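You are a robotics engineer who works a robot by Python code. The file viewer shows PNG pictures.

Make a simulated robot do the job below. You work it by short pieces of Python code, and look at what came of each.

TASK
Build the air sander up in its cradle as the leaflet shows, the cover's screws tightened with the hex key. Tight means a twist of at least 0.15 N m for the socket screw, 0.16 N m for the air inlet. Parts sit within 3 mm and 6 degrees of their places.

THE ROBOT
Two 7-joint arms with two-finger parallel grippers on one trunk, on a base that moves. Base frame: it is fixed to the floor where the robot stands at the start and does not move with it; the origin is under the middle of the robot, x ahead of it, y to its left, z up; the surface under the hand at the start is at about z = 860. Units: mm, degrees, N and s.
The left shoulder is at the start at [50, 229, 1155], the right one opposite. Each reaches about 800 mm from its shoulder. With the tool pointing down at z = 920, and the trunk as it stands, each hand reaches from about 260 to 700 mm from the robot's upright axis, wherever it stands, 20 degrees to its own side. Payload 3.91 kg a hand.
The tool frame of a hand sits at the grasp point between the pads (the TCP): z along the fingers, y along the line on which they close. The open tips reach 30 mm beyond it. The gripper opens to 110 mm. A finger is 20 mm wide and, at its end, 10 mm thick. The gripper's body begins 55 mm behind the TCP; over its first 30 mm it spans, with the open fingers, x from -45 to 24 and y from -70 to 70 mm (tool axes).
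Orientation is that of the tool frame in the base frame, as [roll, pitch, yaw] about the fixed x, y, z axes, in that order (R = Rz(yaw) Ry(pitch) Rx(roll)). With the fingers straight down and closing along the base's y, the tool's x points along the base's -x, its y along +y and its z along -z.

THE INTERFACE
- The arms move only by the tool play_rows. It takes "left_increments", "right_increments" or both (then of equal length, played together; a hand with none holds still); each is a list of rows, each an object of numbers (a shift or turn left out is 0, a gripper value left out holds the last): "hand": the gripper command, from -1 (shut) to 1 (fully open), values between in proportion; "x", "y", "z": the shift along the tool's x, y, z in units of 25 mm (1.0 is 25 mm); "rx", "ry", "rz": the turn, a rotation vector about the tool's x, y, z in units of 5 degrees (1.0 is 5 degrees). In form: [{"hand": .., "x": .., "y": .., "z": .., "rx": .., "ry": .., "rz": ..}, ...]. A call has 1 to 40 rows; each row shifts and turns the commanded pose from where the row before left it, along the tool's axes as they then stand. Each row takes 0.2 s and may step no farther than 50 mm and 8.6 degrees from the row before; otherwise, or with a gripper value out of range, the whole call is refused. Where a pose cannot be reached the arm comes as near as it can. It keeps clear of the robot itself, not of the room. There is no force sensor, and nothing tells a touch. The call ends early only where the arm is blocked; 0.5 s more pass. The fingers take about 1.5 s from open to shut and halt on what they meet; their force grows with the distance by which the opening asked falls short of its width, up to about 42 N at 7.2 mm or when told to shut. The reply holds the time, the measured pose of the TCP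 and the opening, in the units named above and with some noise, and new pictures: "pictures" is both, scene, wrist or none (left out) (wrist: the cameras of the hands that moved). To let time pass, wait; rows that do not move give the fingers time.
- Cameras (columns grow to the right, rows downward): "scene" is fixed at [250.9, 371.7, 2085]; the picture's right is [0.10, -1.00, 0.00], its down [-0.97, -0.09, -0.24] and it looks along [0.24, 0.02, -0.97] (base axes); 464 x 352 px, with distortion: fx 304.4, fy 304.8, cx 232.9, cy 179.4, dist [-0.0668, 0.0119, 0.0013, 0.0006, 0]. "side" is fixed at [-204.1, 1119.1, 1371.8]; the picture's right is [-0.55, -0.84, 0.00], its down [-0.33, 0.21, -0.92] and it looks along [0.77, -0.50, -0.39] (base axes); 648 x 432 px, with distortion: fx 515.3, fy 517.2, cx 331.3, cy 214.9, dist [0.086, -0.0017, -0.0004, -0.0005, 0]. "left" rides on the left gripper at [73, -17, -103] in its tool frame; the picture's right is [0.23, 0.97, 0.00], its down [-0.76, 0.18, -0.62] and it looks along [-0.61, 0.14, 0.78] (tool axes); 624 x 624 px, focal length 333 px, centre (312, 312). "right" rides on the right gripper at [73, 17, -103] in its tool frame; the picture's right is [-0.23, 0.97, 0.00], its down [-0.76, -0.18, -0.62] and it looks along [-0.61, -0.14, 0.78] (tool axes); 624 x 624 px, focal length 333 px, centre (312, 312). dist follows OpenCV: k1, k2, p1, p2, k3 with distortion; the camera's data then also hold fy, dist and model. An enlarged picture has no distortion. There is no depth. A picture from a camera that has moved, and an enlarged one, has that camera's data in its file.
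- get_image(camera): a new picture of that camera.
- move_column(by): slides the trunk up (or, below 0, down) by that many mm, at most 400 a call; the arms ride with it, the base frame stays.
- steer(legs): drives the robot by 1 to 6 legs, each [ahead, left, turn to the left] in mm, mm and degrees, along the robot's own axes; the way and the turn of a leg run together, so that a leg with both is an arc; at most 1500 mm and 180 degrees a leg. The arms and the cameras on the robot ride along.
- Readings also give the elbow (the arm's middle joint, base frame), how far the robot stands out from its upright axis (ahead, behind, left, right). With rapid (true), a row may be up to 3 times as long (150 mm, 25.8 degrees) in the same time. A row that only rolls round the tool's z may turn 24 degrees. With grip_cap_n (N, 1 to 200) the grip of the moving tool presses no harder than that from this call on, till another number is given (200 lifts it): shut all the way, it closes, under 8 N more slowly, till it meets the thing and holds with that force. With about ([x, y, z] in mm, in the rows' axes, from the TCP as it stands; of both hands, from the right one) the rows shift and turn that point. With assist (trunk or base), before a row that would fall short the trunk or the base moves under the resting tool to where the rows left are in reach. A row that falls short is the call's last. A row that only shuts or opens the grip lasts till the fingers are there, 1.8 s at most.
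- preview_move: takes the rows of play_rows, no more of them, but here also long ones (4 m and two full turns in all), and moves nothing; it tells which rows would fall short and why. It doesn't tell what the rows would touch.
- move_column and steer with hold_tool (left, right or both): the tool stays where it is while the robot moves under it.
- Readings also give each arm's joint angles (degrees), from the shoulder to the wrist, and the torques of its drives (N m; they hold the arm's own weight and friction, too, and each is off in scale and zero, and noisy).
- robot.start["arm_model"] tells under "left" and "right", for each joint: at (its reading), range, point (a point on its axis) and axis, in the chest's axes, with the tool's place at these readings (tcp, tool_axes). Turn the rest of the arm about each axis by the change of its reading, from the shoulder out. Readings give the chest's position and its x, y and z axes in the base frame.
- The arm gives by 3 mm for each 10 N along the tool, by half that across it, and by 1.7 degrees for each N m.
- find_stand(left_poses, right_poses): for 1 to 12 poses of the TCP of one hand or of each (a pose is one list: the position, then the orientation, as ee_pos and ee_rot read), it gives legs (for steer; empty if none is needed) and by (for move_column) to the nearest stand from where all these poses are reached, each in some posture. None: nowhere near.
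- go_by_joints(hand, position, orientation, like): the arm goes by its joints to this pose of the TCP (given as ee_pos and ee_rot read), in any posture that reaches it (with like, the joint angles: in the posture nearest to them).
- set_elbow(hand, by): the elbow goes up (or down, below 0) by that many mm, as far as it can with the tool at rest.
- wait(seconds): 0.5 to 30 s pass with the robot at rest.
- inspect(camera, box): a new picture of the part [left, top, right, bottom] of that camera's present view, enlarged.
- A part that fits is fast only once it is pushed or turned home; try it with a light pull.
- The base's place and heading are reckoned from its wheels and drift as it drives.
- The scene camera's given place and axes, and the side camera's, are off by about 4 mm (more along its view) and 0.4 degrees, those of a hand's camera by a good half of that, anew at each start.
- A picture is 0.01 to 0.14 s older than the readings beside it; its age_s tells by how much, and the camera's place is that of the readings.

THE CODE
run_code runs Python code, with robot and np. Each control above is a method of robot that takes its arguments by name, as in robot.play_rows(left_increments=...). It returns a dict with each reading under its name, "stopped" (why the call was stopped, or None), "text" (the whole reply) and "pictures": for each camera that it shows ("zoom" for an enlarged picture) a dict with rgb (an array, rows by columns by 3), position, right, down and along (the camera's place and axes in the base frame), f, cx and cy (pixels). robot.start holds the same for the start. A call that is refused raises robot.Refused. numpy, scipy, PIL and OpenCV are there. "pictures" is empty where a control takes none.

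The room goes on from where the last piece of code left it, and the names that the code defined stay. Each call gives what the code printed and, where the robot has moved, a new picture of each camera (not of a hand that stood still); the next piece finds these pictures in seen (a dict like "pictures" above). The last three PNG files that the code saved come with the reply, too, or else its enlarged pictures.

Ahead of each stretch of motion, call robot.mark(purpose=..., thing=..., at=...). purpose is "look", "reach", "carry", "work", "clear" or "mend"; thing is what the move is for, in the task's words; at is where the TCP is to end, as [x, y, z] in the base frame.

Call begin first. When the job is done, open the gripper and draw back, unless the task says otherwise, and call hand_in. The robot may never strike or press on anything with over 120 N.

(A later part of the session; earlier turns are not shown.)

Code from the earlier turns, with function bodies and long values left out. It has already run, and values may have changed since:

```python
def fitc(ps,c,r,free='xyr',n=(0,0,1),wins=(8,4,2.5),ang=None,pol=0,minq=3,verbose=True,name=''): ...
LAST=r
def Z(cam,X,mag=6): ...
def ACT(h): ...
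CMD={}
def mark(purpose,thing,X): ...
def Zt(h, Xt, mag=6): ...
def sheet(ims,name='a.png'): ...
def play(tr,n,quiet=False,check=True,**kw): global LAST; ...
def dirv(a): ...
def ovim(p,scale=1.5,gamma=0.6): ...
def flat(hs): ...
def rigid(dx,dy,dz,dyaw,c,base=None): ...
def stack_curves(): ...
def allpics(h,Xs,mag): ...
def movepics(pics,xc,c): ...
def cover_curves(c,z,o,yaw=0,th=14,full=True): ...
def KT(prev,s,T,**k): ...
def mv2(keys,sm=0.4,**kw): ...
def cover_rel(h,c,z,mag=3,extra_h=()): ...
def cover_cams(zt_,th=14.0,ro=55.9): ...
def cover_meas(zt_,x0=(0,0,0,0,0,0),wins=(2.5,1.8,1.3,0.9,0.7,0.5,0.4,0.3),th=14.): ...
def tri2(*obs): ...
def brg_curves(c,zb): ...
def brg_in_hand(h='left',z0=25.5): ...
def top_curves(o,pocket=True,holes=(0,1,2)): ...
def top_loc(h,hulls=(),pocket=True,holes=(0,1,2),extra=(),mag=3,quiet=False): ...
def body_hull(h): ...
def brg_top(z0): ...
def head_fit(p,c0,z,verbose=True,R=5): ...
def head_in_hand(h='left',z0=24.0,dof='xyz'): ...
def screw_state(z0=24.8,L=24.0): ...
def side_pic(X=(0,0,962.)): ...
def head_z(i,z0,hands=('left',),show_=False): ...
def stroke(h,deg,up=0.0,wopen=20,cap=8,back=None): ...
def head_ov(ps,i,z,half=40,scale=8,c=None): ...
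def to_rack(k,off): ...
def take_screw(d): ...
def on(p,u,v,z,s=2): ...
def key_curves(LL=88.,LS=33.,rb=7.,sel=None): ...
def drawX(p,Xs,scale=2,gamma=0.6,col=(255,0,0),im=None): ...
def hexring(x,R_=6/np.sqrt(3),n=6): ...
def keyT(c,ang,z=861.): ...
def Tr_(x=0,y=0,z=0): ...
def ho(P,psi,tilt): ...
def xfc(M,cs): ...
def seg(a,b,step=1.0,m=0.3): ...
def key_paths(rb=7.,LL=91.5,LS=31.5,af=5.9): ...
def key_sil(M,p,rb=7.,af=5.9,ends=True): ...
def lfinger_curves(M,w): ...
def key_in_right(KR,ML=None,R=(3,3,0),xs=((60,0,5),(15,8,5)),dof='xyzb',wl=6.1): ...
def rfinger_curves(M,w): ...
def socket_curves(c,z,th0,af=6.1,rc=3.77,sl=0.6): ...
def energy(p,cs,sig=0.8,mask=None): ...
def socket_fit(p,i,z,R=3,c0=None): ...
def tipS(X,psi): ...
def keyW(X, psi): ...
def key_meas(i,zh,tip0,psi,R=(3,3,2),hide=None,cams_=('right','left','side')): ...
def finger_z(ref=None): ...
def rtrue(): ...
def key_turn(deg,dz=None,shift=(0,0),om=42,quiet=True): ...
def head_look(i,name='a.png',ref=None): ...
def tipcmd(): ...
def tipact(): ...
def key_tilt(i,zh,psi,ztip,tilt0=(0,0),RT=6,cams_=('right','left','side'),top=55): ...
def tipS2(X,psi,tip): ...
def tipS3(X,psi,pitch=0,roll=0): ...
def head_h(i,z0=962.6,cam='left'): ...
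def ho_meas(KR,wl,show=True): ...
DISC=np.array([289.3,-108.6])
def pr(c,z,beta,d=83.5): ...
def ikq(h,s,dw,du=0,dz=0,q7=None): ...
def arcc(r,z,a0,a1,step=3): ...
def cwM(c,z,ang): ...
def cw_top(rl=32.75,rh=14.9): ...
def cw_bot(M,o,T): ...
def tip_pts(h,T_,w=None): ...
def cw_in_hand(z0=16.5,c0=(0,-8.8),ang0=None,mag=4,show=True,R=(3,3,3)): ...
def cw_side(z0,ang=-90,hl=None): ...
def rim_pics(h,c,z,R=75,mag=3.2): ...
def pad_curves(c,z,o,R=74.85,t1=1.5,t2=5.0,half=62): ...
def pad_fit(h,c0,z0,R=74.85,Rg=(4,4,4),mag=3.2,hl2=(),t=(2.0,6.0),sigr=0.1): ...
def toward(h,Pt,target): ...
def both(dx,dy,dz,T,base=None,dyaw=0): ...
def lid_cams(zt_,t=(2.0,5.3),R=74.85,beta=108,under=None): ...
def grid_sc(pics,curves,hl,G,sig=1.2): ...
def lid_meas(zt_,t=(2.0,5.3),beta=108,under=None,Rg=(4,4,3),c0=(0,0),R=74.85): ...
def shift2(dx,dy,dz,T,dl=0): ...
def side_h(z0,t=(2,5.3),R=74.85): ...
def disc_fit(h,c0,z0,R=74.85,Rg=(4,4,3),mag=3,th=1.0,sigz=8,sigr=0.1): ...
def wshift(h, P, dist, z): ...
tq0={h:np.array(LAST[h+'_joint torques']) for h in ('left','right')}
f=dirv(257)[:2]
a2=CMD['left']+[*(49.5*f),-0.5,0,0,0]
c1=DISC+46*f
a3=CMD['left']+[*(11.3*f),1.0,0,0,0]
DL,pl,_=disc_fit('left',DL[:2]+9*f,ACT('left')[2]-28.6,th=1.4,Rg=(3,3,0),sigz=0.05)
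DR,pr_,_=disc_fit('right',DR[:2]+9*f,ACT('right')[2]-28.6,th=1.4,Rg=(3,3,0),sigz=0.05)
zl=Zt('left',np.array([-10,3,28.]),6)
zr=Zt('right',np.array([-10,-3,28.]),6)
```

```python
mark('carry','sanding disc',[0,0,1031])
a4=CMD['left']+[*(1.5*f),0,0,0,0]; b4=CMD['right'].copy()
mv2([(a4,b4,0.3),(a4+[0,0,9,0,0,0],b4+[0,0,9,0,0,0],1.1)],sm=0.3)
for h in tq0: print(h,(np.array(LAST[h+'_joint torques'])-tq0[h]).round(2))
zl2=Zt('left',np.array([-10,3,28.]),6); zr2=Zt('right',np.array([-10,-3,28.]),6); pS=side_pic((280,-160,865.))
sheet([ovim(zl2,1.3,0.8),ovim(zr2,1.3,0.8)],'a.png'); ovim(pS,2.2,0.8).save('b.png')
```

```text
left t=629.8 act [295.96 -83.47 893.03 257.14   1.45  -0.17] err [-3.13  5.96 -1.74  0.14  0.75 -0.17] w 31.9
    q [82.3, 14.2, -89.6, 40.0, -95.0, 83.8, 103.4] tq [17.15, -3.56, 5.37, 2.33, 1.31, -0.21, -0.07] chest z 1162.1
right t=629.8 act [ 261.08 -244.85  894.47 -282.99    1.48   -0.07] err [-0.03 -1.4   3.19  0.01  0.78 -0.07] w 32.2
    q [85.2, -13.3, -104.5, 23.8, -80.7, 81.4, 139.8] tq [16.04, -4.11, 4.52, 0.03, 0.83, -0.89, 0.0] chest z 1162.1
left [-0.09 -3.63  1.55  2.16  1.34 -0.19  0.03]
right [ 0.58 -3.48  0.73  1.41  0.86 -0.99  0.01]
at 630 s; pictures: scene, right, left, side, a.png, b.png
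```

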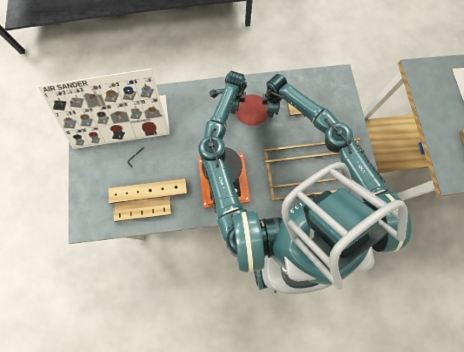

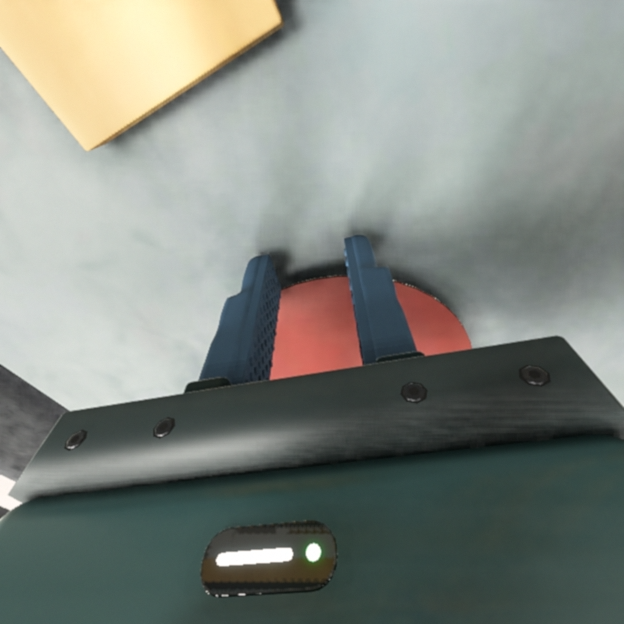

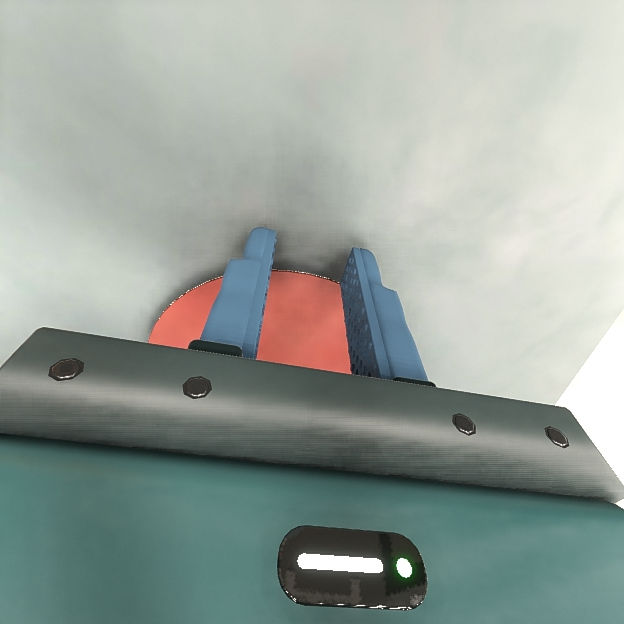

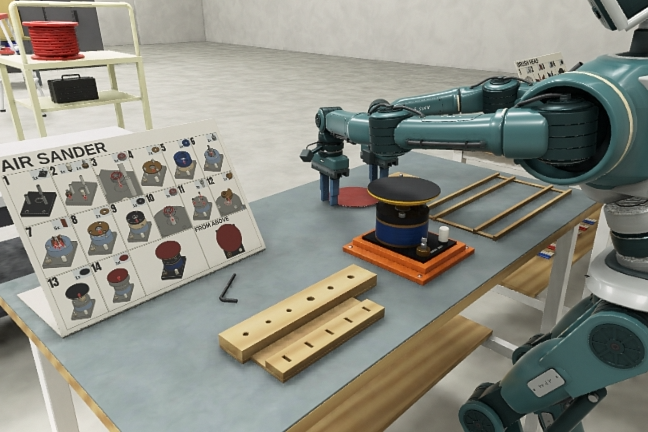

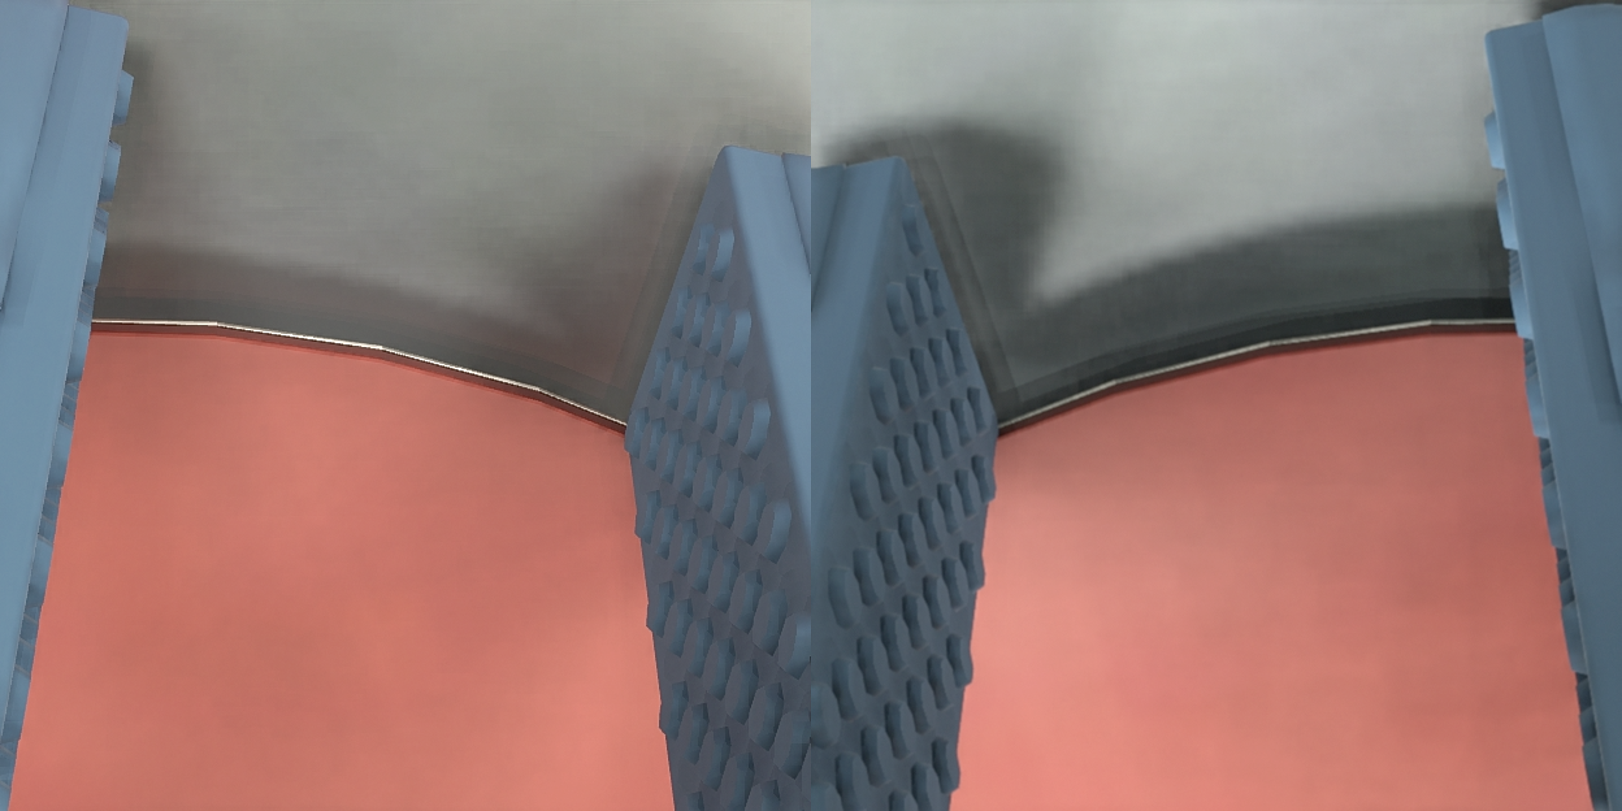

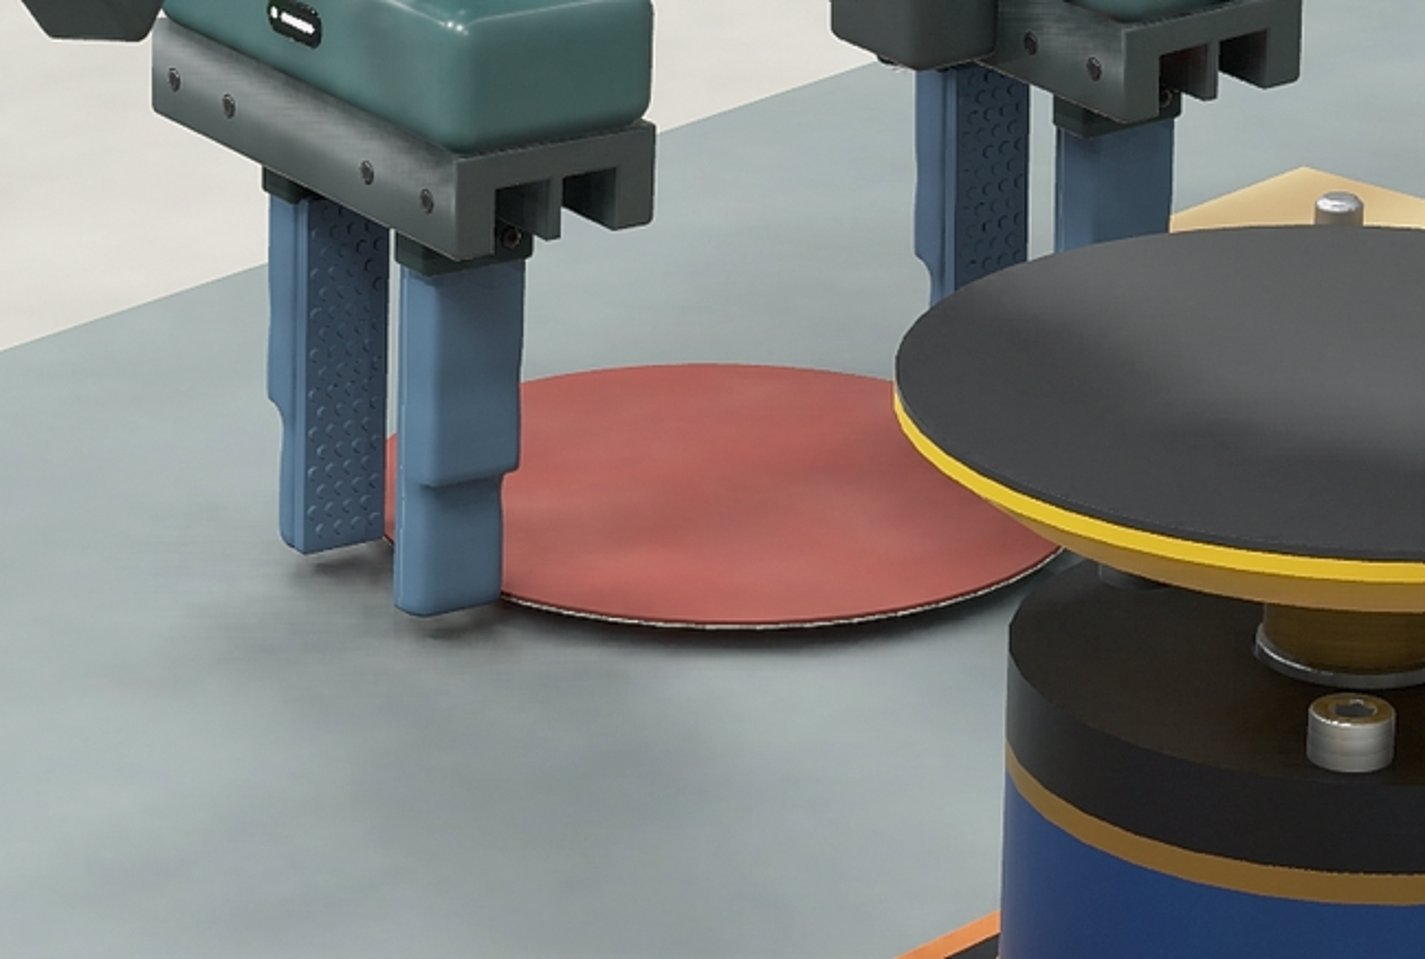

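```python
def rigid_play(fn,T,c,**kw):
    base={h:CMD[h].copy() for h in ('left','right')}; n=int(round(T/0.2)); P={h:[] for h in base}
    for k in range(1,n+1):
        r_=rigid(*fn(k/n),c,base=base)
        for h in base: P[h].append(r_[h])
    return play({h:(np.array(P[h]),[None]*n) for h in base},n,**kw)
ss=lambda t: (lambda t: t*t*(3-2*t))(float(np.clip(t,0,1)))
cC=(CMD['left'][:2]+CMD['right'][:2])/2; print(cC,CMD)
d1=np.array([200,-112])-cC
rigid_play(lambda t:(d1[0]*ss(t),d1[1]*ss(t),12*ss(t),31*ss((t-0.1)/0.9)),2.8,cC)
def hold_check(name='a.png'):
    out=[]
    for h,y,ref in (('left',3,zl2),('right',-3,zr2)):
        q=Zt(h,np.array([-10,y,28.]),6); d=[]
        for col in (130,250,400):
            col=col if h=='left' else 624-col
            def edge(p):
                r=p['rgb'][200:380,col-3:col+4].astype(float).mean(1); s=(r[:,0]-r[:,1]); m=s[-20:].mean(); i=np.where(s<0.6*m)[0].max()
                return 200+i+(0.6*m-s[i])/(s[i+1]-s[i])
            d.append(edge(q)-edge(ref))
        print(h,'edge shift px',np.round(d,1),'tq5,6',LAST[h+'_joint torques'][4:6]); out.append(ovim(q,1.2,0.8))
    sheet(out,name)
hold_check()
```

```text
[ 280.103 -166.436] {'left': array([299.091, -89.426, 894.775, 257.   ,   0.7  ,   0.   ]), 'right': array([ 261.116, -243.446,  891.277, -283.   ,    0.7  ,    0.   ])}
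left t=633.1 act [173.4  -31.67 905.26 287.86   1.21   0.24] err [-3.21  4.54 -1.52 -0.14  0.51  0.24] w 31.9
    q [81.2, 43.3, -89.0, 89.4, -97.1, 85.9, 154.3] tq [13.93, -2.56, 7.78, 1.34, 0.58, -0.88, -0.03] chest z 1162.1
right t=633.1 act [ 225.4  -189.53  903.13 -252.14    1.39   -0.24] err [ 2.01 -1.74 -0.15 -0.14  0.69 -0.24] w 32.2
    q [87.2, -14.7, -103.8, 34.1, -81.9, 80.9, 120.7] tq [14.8, -4.06, 4.93, 0.82, 0.84, -0.56, 0.1] chest z 1162.1
left edge shift px [ 1.  -0.5 -3. ] tq5,6 [0.58, -0.88]
right edge shift px [ 0.1 -0.9 -0.4] tq5,6 [0.84, -0.56]
at 633 s; pictures: scene, right, left, side, a.png
```

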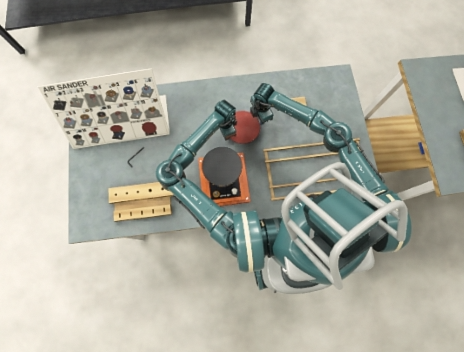

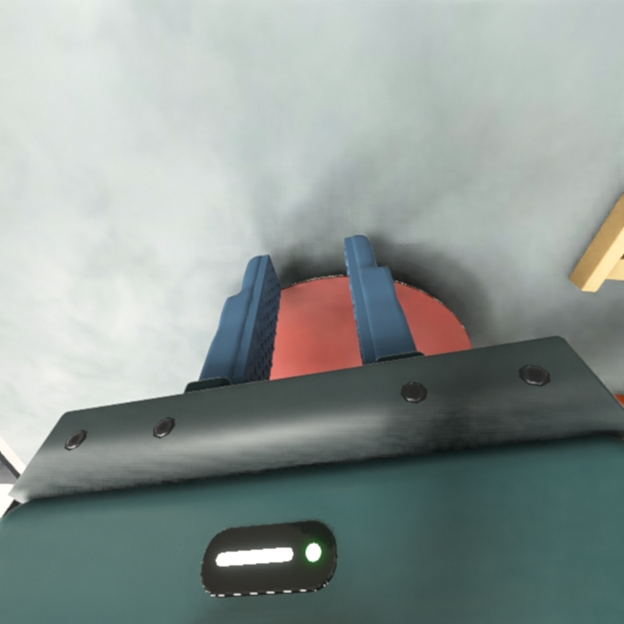

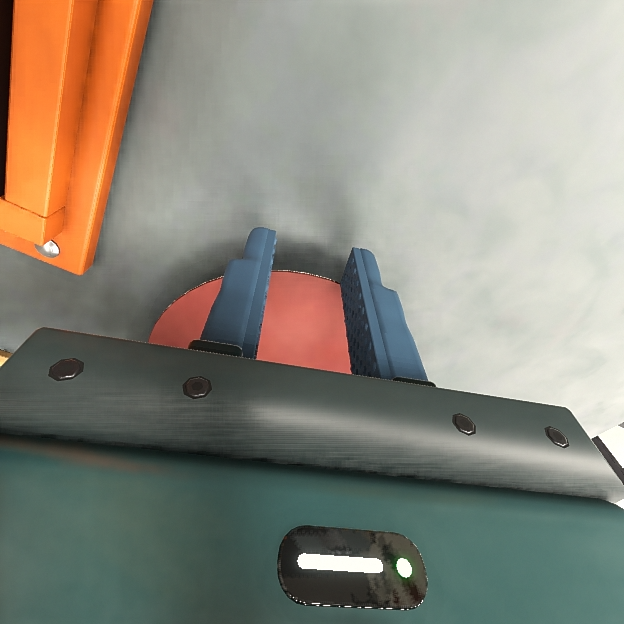

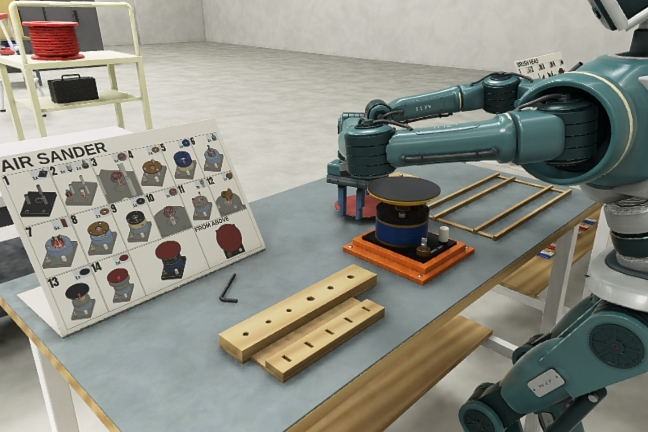

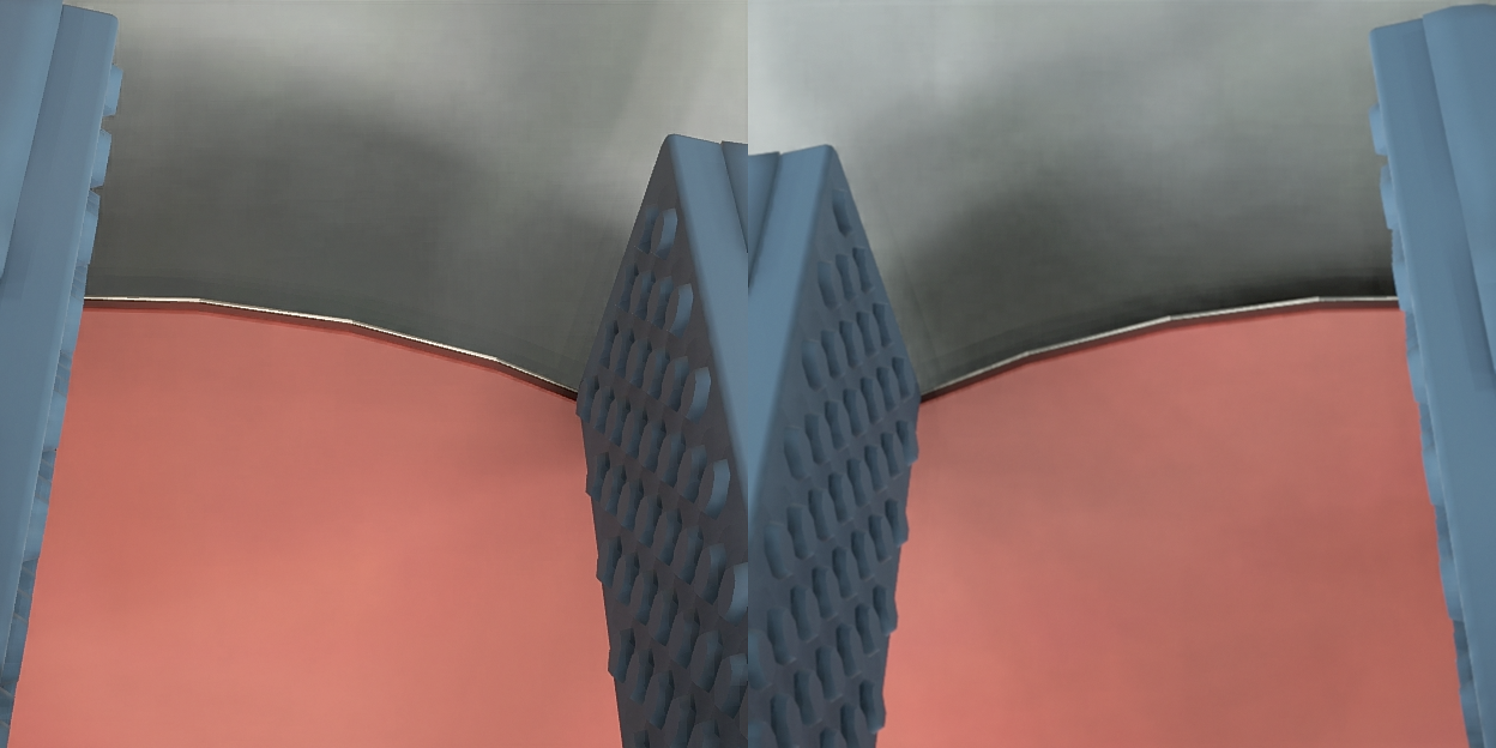

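```python
e=dirv(108)[:2]
cC=(CMD['left'][:2]+CMD['right'][:2])/2; d2=np.array([0,-3.8])-cC
base={h:CMD[h].copy() for h in ('left','right')}; n=24; P={h:[] for h in base}
for k in range(1,n+1):
    t=k/n; sxy=ss((t-0.27)/0.70); sz=147*ss(t/0.48)-11*ss((t-0.72)/0.28); q=ss(t/0.2)
    P['left'].append(base['left']+[*(d2*sxy-0.5*q*e),sz,0,0,0]); P['right'].append(base['right']+[*(d2*sxy+0.5*q*e),sz+1.8*ss(t),0,0,0])
    if k%3==0: print(k,round(np.linalg.norm(cC+d2*sxy)),round(875+sz))
play({h:(np.array(P[h]),[None]*n) for h in base},n)
hold_check('c.png')
pl=Z('left',np.array([*(60*e),1005.]),2.6); pr_=Z('right',np.array([*(-60*e),1005.]),2.6); q=Z('scene',np.array([0,0,1005.]),6)
sheet([ovim(pl,1,0.7),ovim(pr_,1,0.7),ovim(q,1.4,0.7)],'a.png')
```

```text
3 229 900
6 229 953
9 215 1004
12 172 1022
15 113 1022
18 55 1022
21 14 1016
24 4 1011
left t=638.4 act [ -27.28   75.53 1041.42  287.98    1.26    0.01] err [-4.05  4.01 -1.36 -0.02  0.56  0.01] w 31.9
    q [93.2, 85.1, -77.4, 131.6, -79.7, 102.8, 155.6] tq [5.58, -2.48, 5.68, -0.26, 0.6, -1.39, -0.06] chest z 1162.5
right t=638.4 act [  25.35  -80.71 1042.98 -252.12    1.38   -0.04] err [ 2.12 -1.59  1.91 -0.12  0.68 -0.04] w 32.2
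    q [106.5, -18.1, -93.5, 70.8, -72.8, 88.4, 160.1] tq [10.67, -0.82, 8.16, -1.1, 0.43, -1.22, 0.05] chest z 1162.5
left edge shift px [-2.7 -3.1 -5.1] tq5,6 [0.6, -1.39]
right edge shift px [-4.5 -5.1 -5.1] tq5,6 [0.43, -1.22]
at 638 s; pictures: scene, right, left, side, c.png, a.png
```

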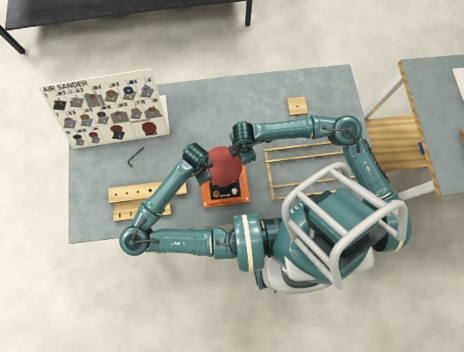

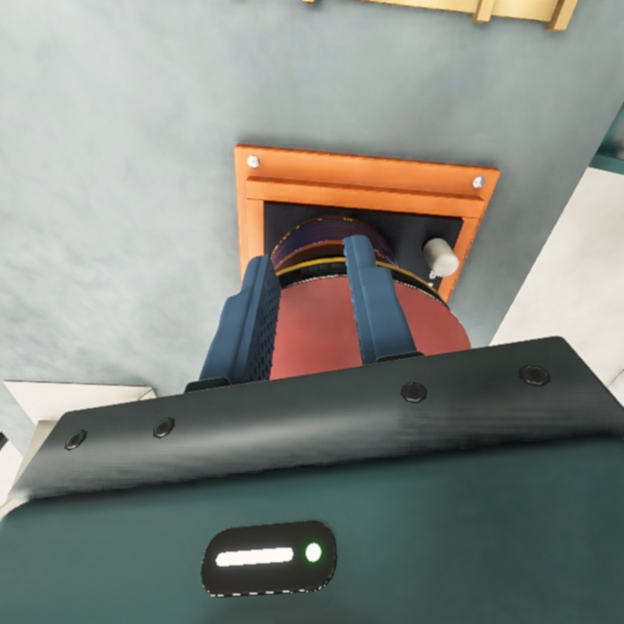

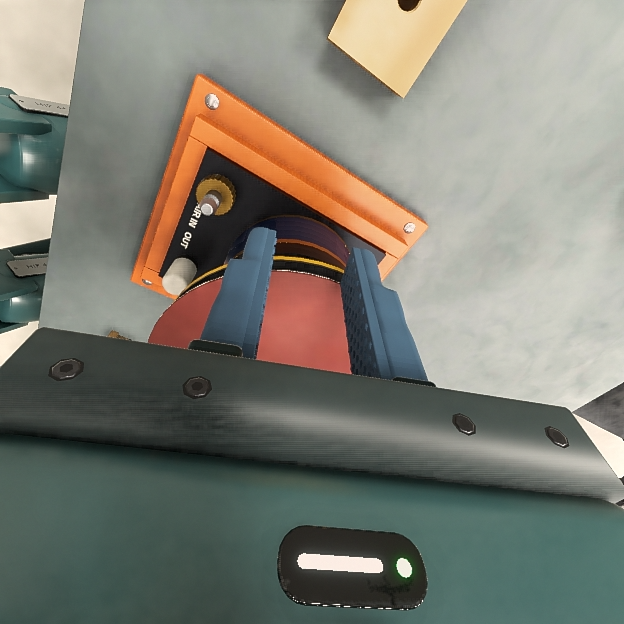

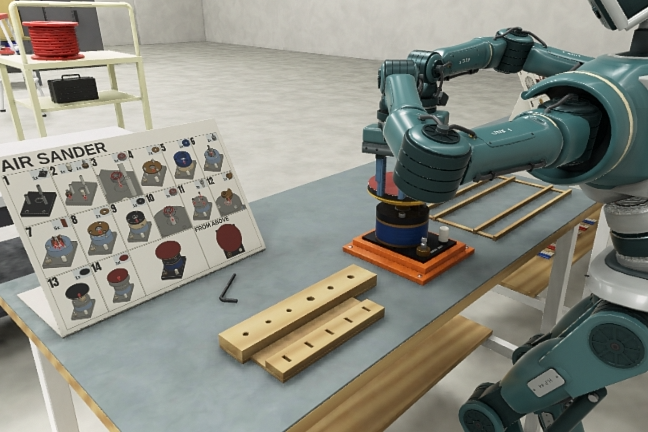

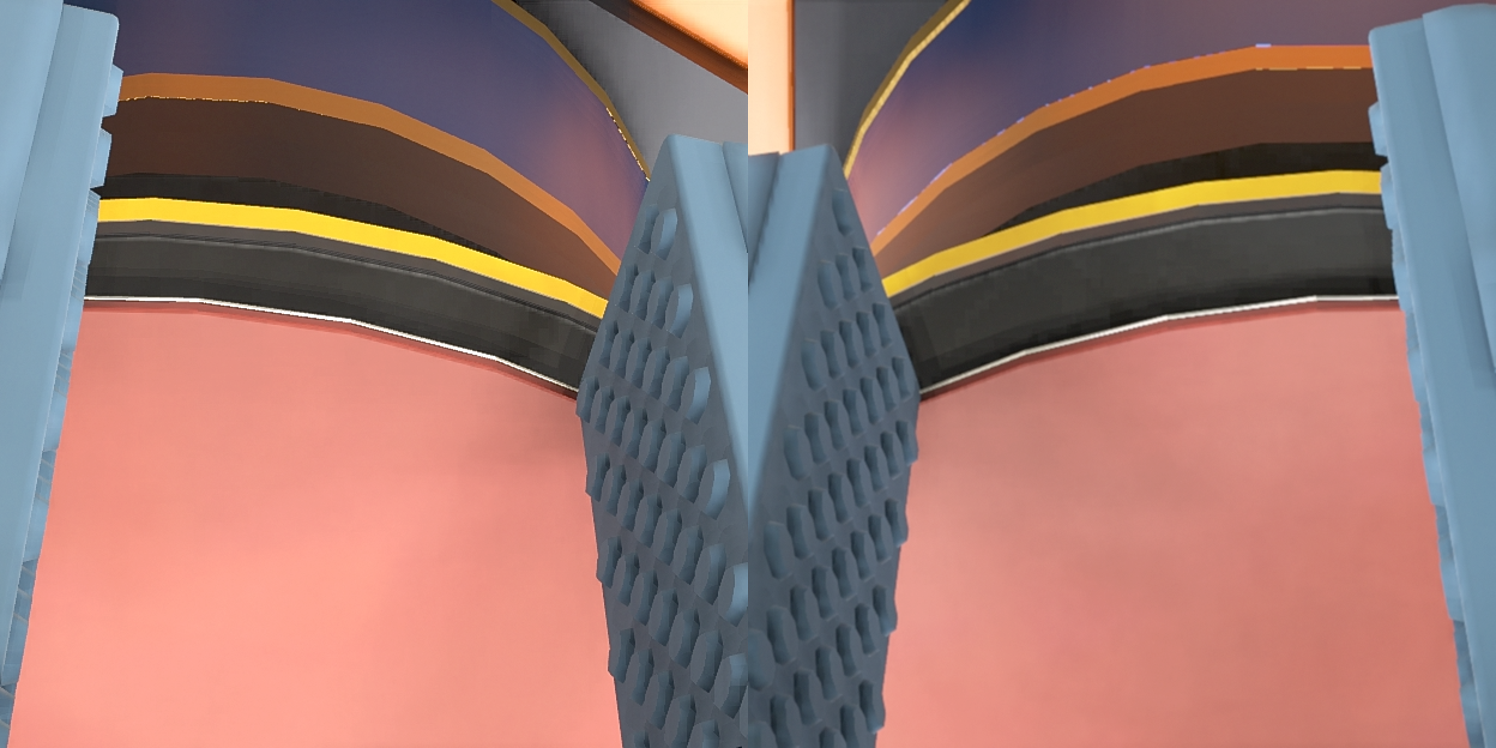

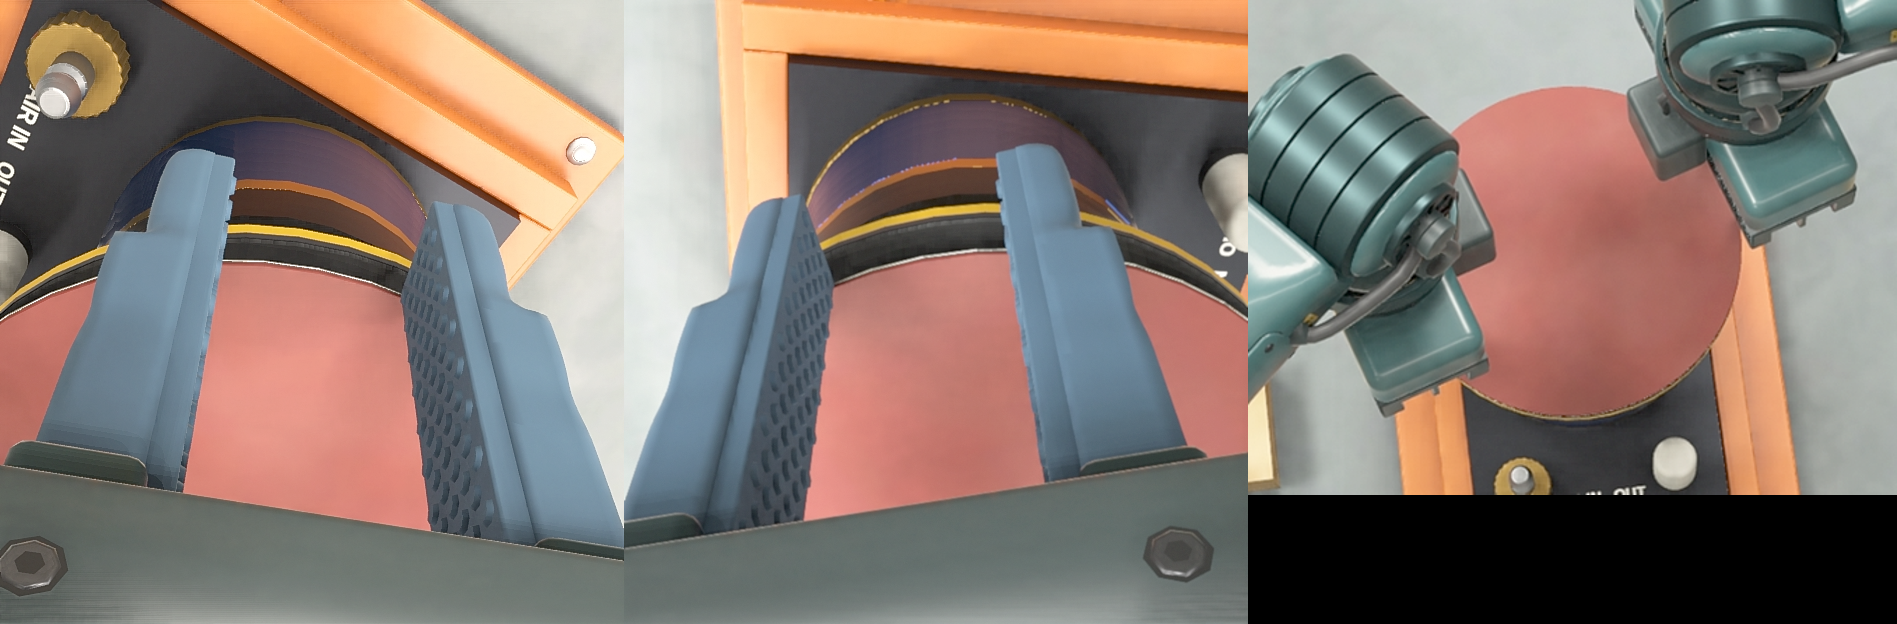

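```python
PADC=np.array([0.5,0.3,1000.6])
x,cams=lid_meas(1012.,t=(1.05,1.5),under=PADC,Rg=(4,4,3))
q['ov']=[]; cq,rq,_=fitc([q],np.array([0,0,1012.]),74.85,free='xy',wins=(6,3,2),ang=np.r_[np.arange(-10,45,1.),np.arange(228,262,1.)])
```

```text
grid [([0.0, -3.0, 0.5], 1925)]
grid [([2.0, -4.0, 1.5], 1867)]
[[-1.36, 0.62, -0.03], [-1.36, 0.62, -0.36], [-1.03, 0.62, -0.03]] [863. 859. 858.]
cam 0 [ 0.2  -3.14  0.18 -0.01 -0.1  -0.2 ] S0:86(-0.12/0.12) S3:127(-0.21/0.21) S4:189(0.07/0.08) S6:12(0.05/0.05) S7:127(-0.00/0.02) S12:126(0.01/0.04) M0:37(0.05/0.07) M1:111(0.08/0.10) M2:107(-0.10/0.10)
cam 1 [ 2.15 -4.3   1.65 -0.4  -0.19 -0.  ] S0:91(0.09/0.10) S3:199(-0.05/0.09) S4:182(0.06/0.12) S5:56(0.02/0.07) S7:44(0.01/0.02) S11:168(-0.06/0.07) S12:160(0.01/0.05) M0:149(0.03/0.04) M1:153(-0.01/0.05) M2:73(-0.14/0.14)
obj [-1.45  0.62 -0.15 -0.1   0.14  0.  ] sd [0.1  0.13 0.07 0.2  0.17]
top centre [  -1.45    0.62 1011.85] 30 below [ -1.53   0.57 981.85]
 c [  -2.11    1.13 1012.  ] dia 149.70 n 86 med 0.11 in 0.99
at 638 s; pictures: a.png, b.png
```

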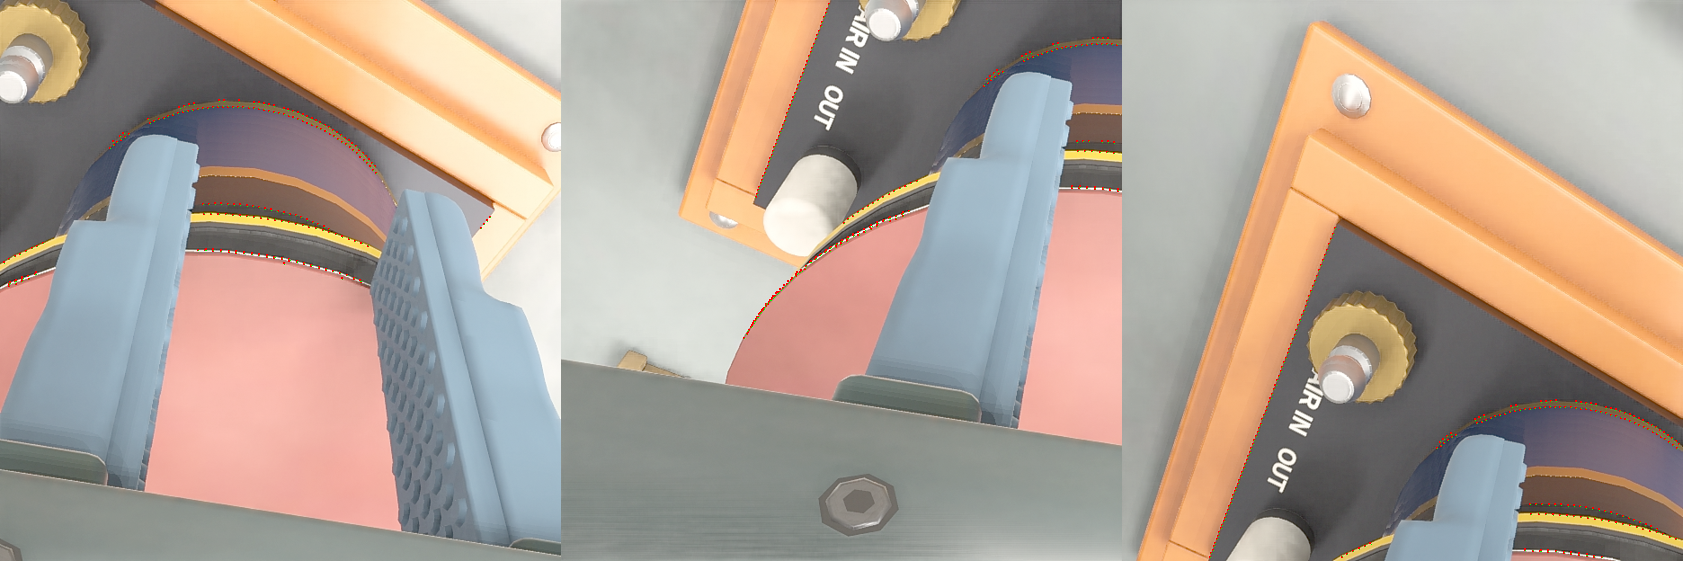

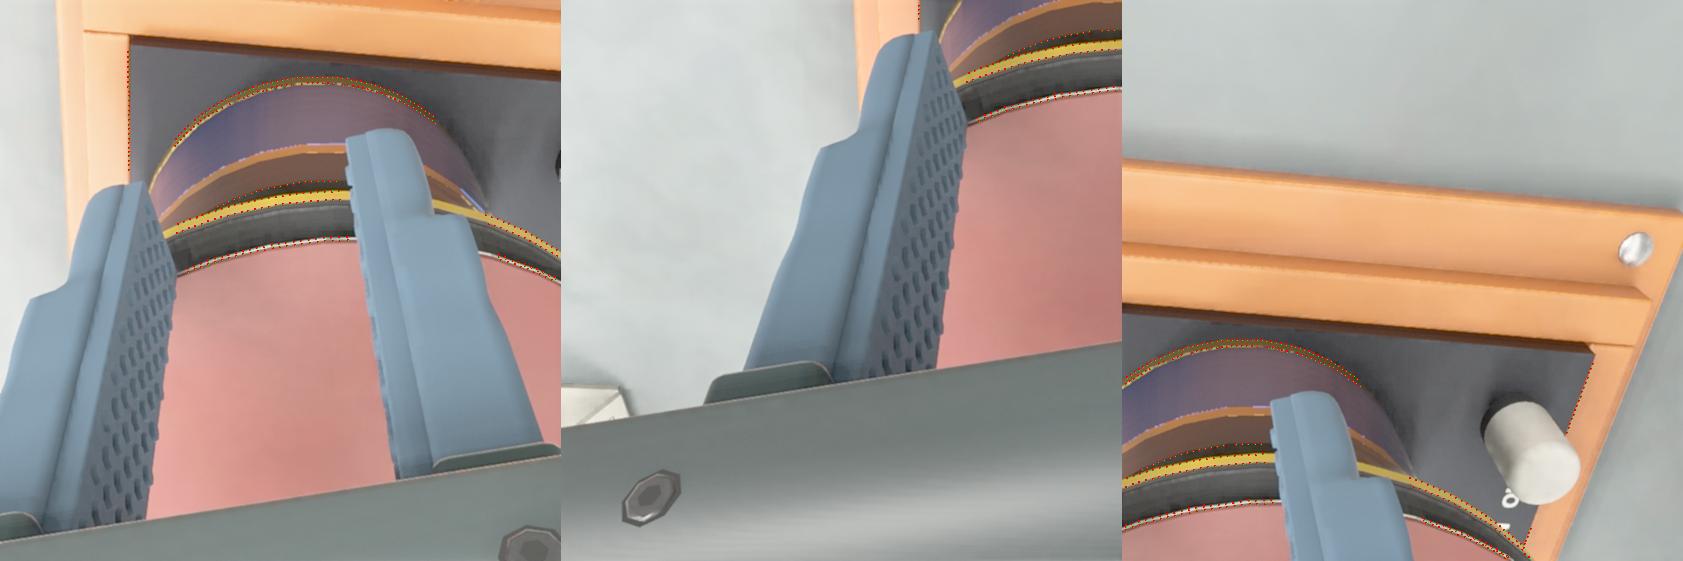

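```python
mv2([shift2(2.0,-0.4,-8.0,1.0)],sm=0.3)
x,cams=lid_meas(1003.8,t=(1.05,1.5),under=PADC,Rg=(3,3,2))
zl=Zt('left',np.array([-10,3,28.]),6); zr=Zt('right',np.array([-10,-3,28.]),6)
sheet([ovim(zl,1.2,0.8),ovim(zr,1.2,0.8)],'c.png')
```

```text
left t=640.2 act [ -24.88   75.69 1033.13  288.15    1.52    0.08] err [-3.64  4.57 -1.65  0.15  0.82  0.08] w 31.9
    q [92.1, 85.0, -78.1, 131.6, -81.1, 101.6, 155.5] tq [5.98, -2.88, 5.85, -0.16, 0.82, -1.56, -0.1] chest z 1162.5
right t=640.2 act [  27.29  -79.91 1032.4  -251.94    1.4     0.15] err [ 2.06 -0.4  -0.68  0.06  0.7   0.15] w 32.2
    q [105.6, -18.3, -94.3, 70.5, -73.4, 87.7, 159.7] tq [10.76, -0.98, 7.86, -2.0, 0.46, -1.57, -0.04] chest z 1162.5
grid [([1.0, -2.5, 0.0], 1400)]
grid [([1.0, -4.0, 0.5], 1279)]
[[-0.03, 0.63, -0.02], [0.3, 0.63, 0.31], [-0.03, 0.63, 0.31]] [872. 862. 859.]
cam 0 [ 1.11 -2.27  0.69 -0.14 -0.02 -0.09] S0:60(0.00/0.05) S3:184(-0.06/0.08) S4:96(0.20/0.20) S6:9(-0.26/0.26) S7:127(0.00/0.01) M0:92(0.11/0.11) M1:118(-0.04/0.05) M2:41(-0.15/0.15)
cam 1 [ 1.26 -3.71 -0.19 -0.38 -0.05  0.05] S0:97(0.10/0.10) S3:198(-0.05/0.07) S4:171(0.05/0.09) S5:49(0.03/0.09) S7:43(0.00/0.02) S11:136(-0.04/0.05) S12:155(-0.00/0.03) M0:59(0.03/0.06) M1:105(0.08/0.08) M2:143(-0.07/0.08)
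obj [ 0.21  0.75 -0.19  0.1   0.34  0.  ] sd [0.17 0.19 0.11 0.28 0.21]
top centre [   0.21    0.75 1003.61] 30 below [  0.03   0.81 973.62]
at 640 s; pictures: scene, right, left, side, a.png, b.png, c.png
```

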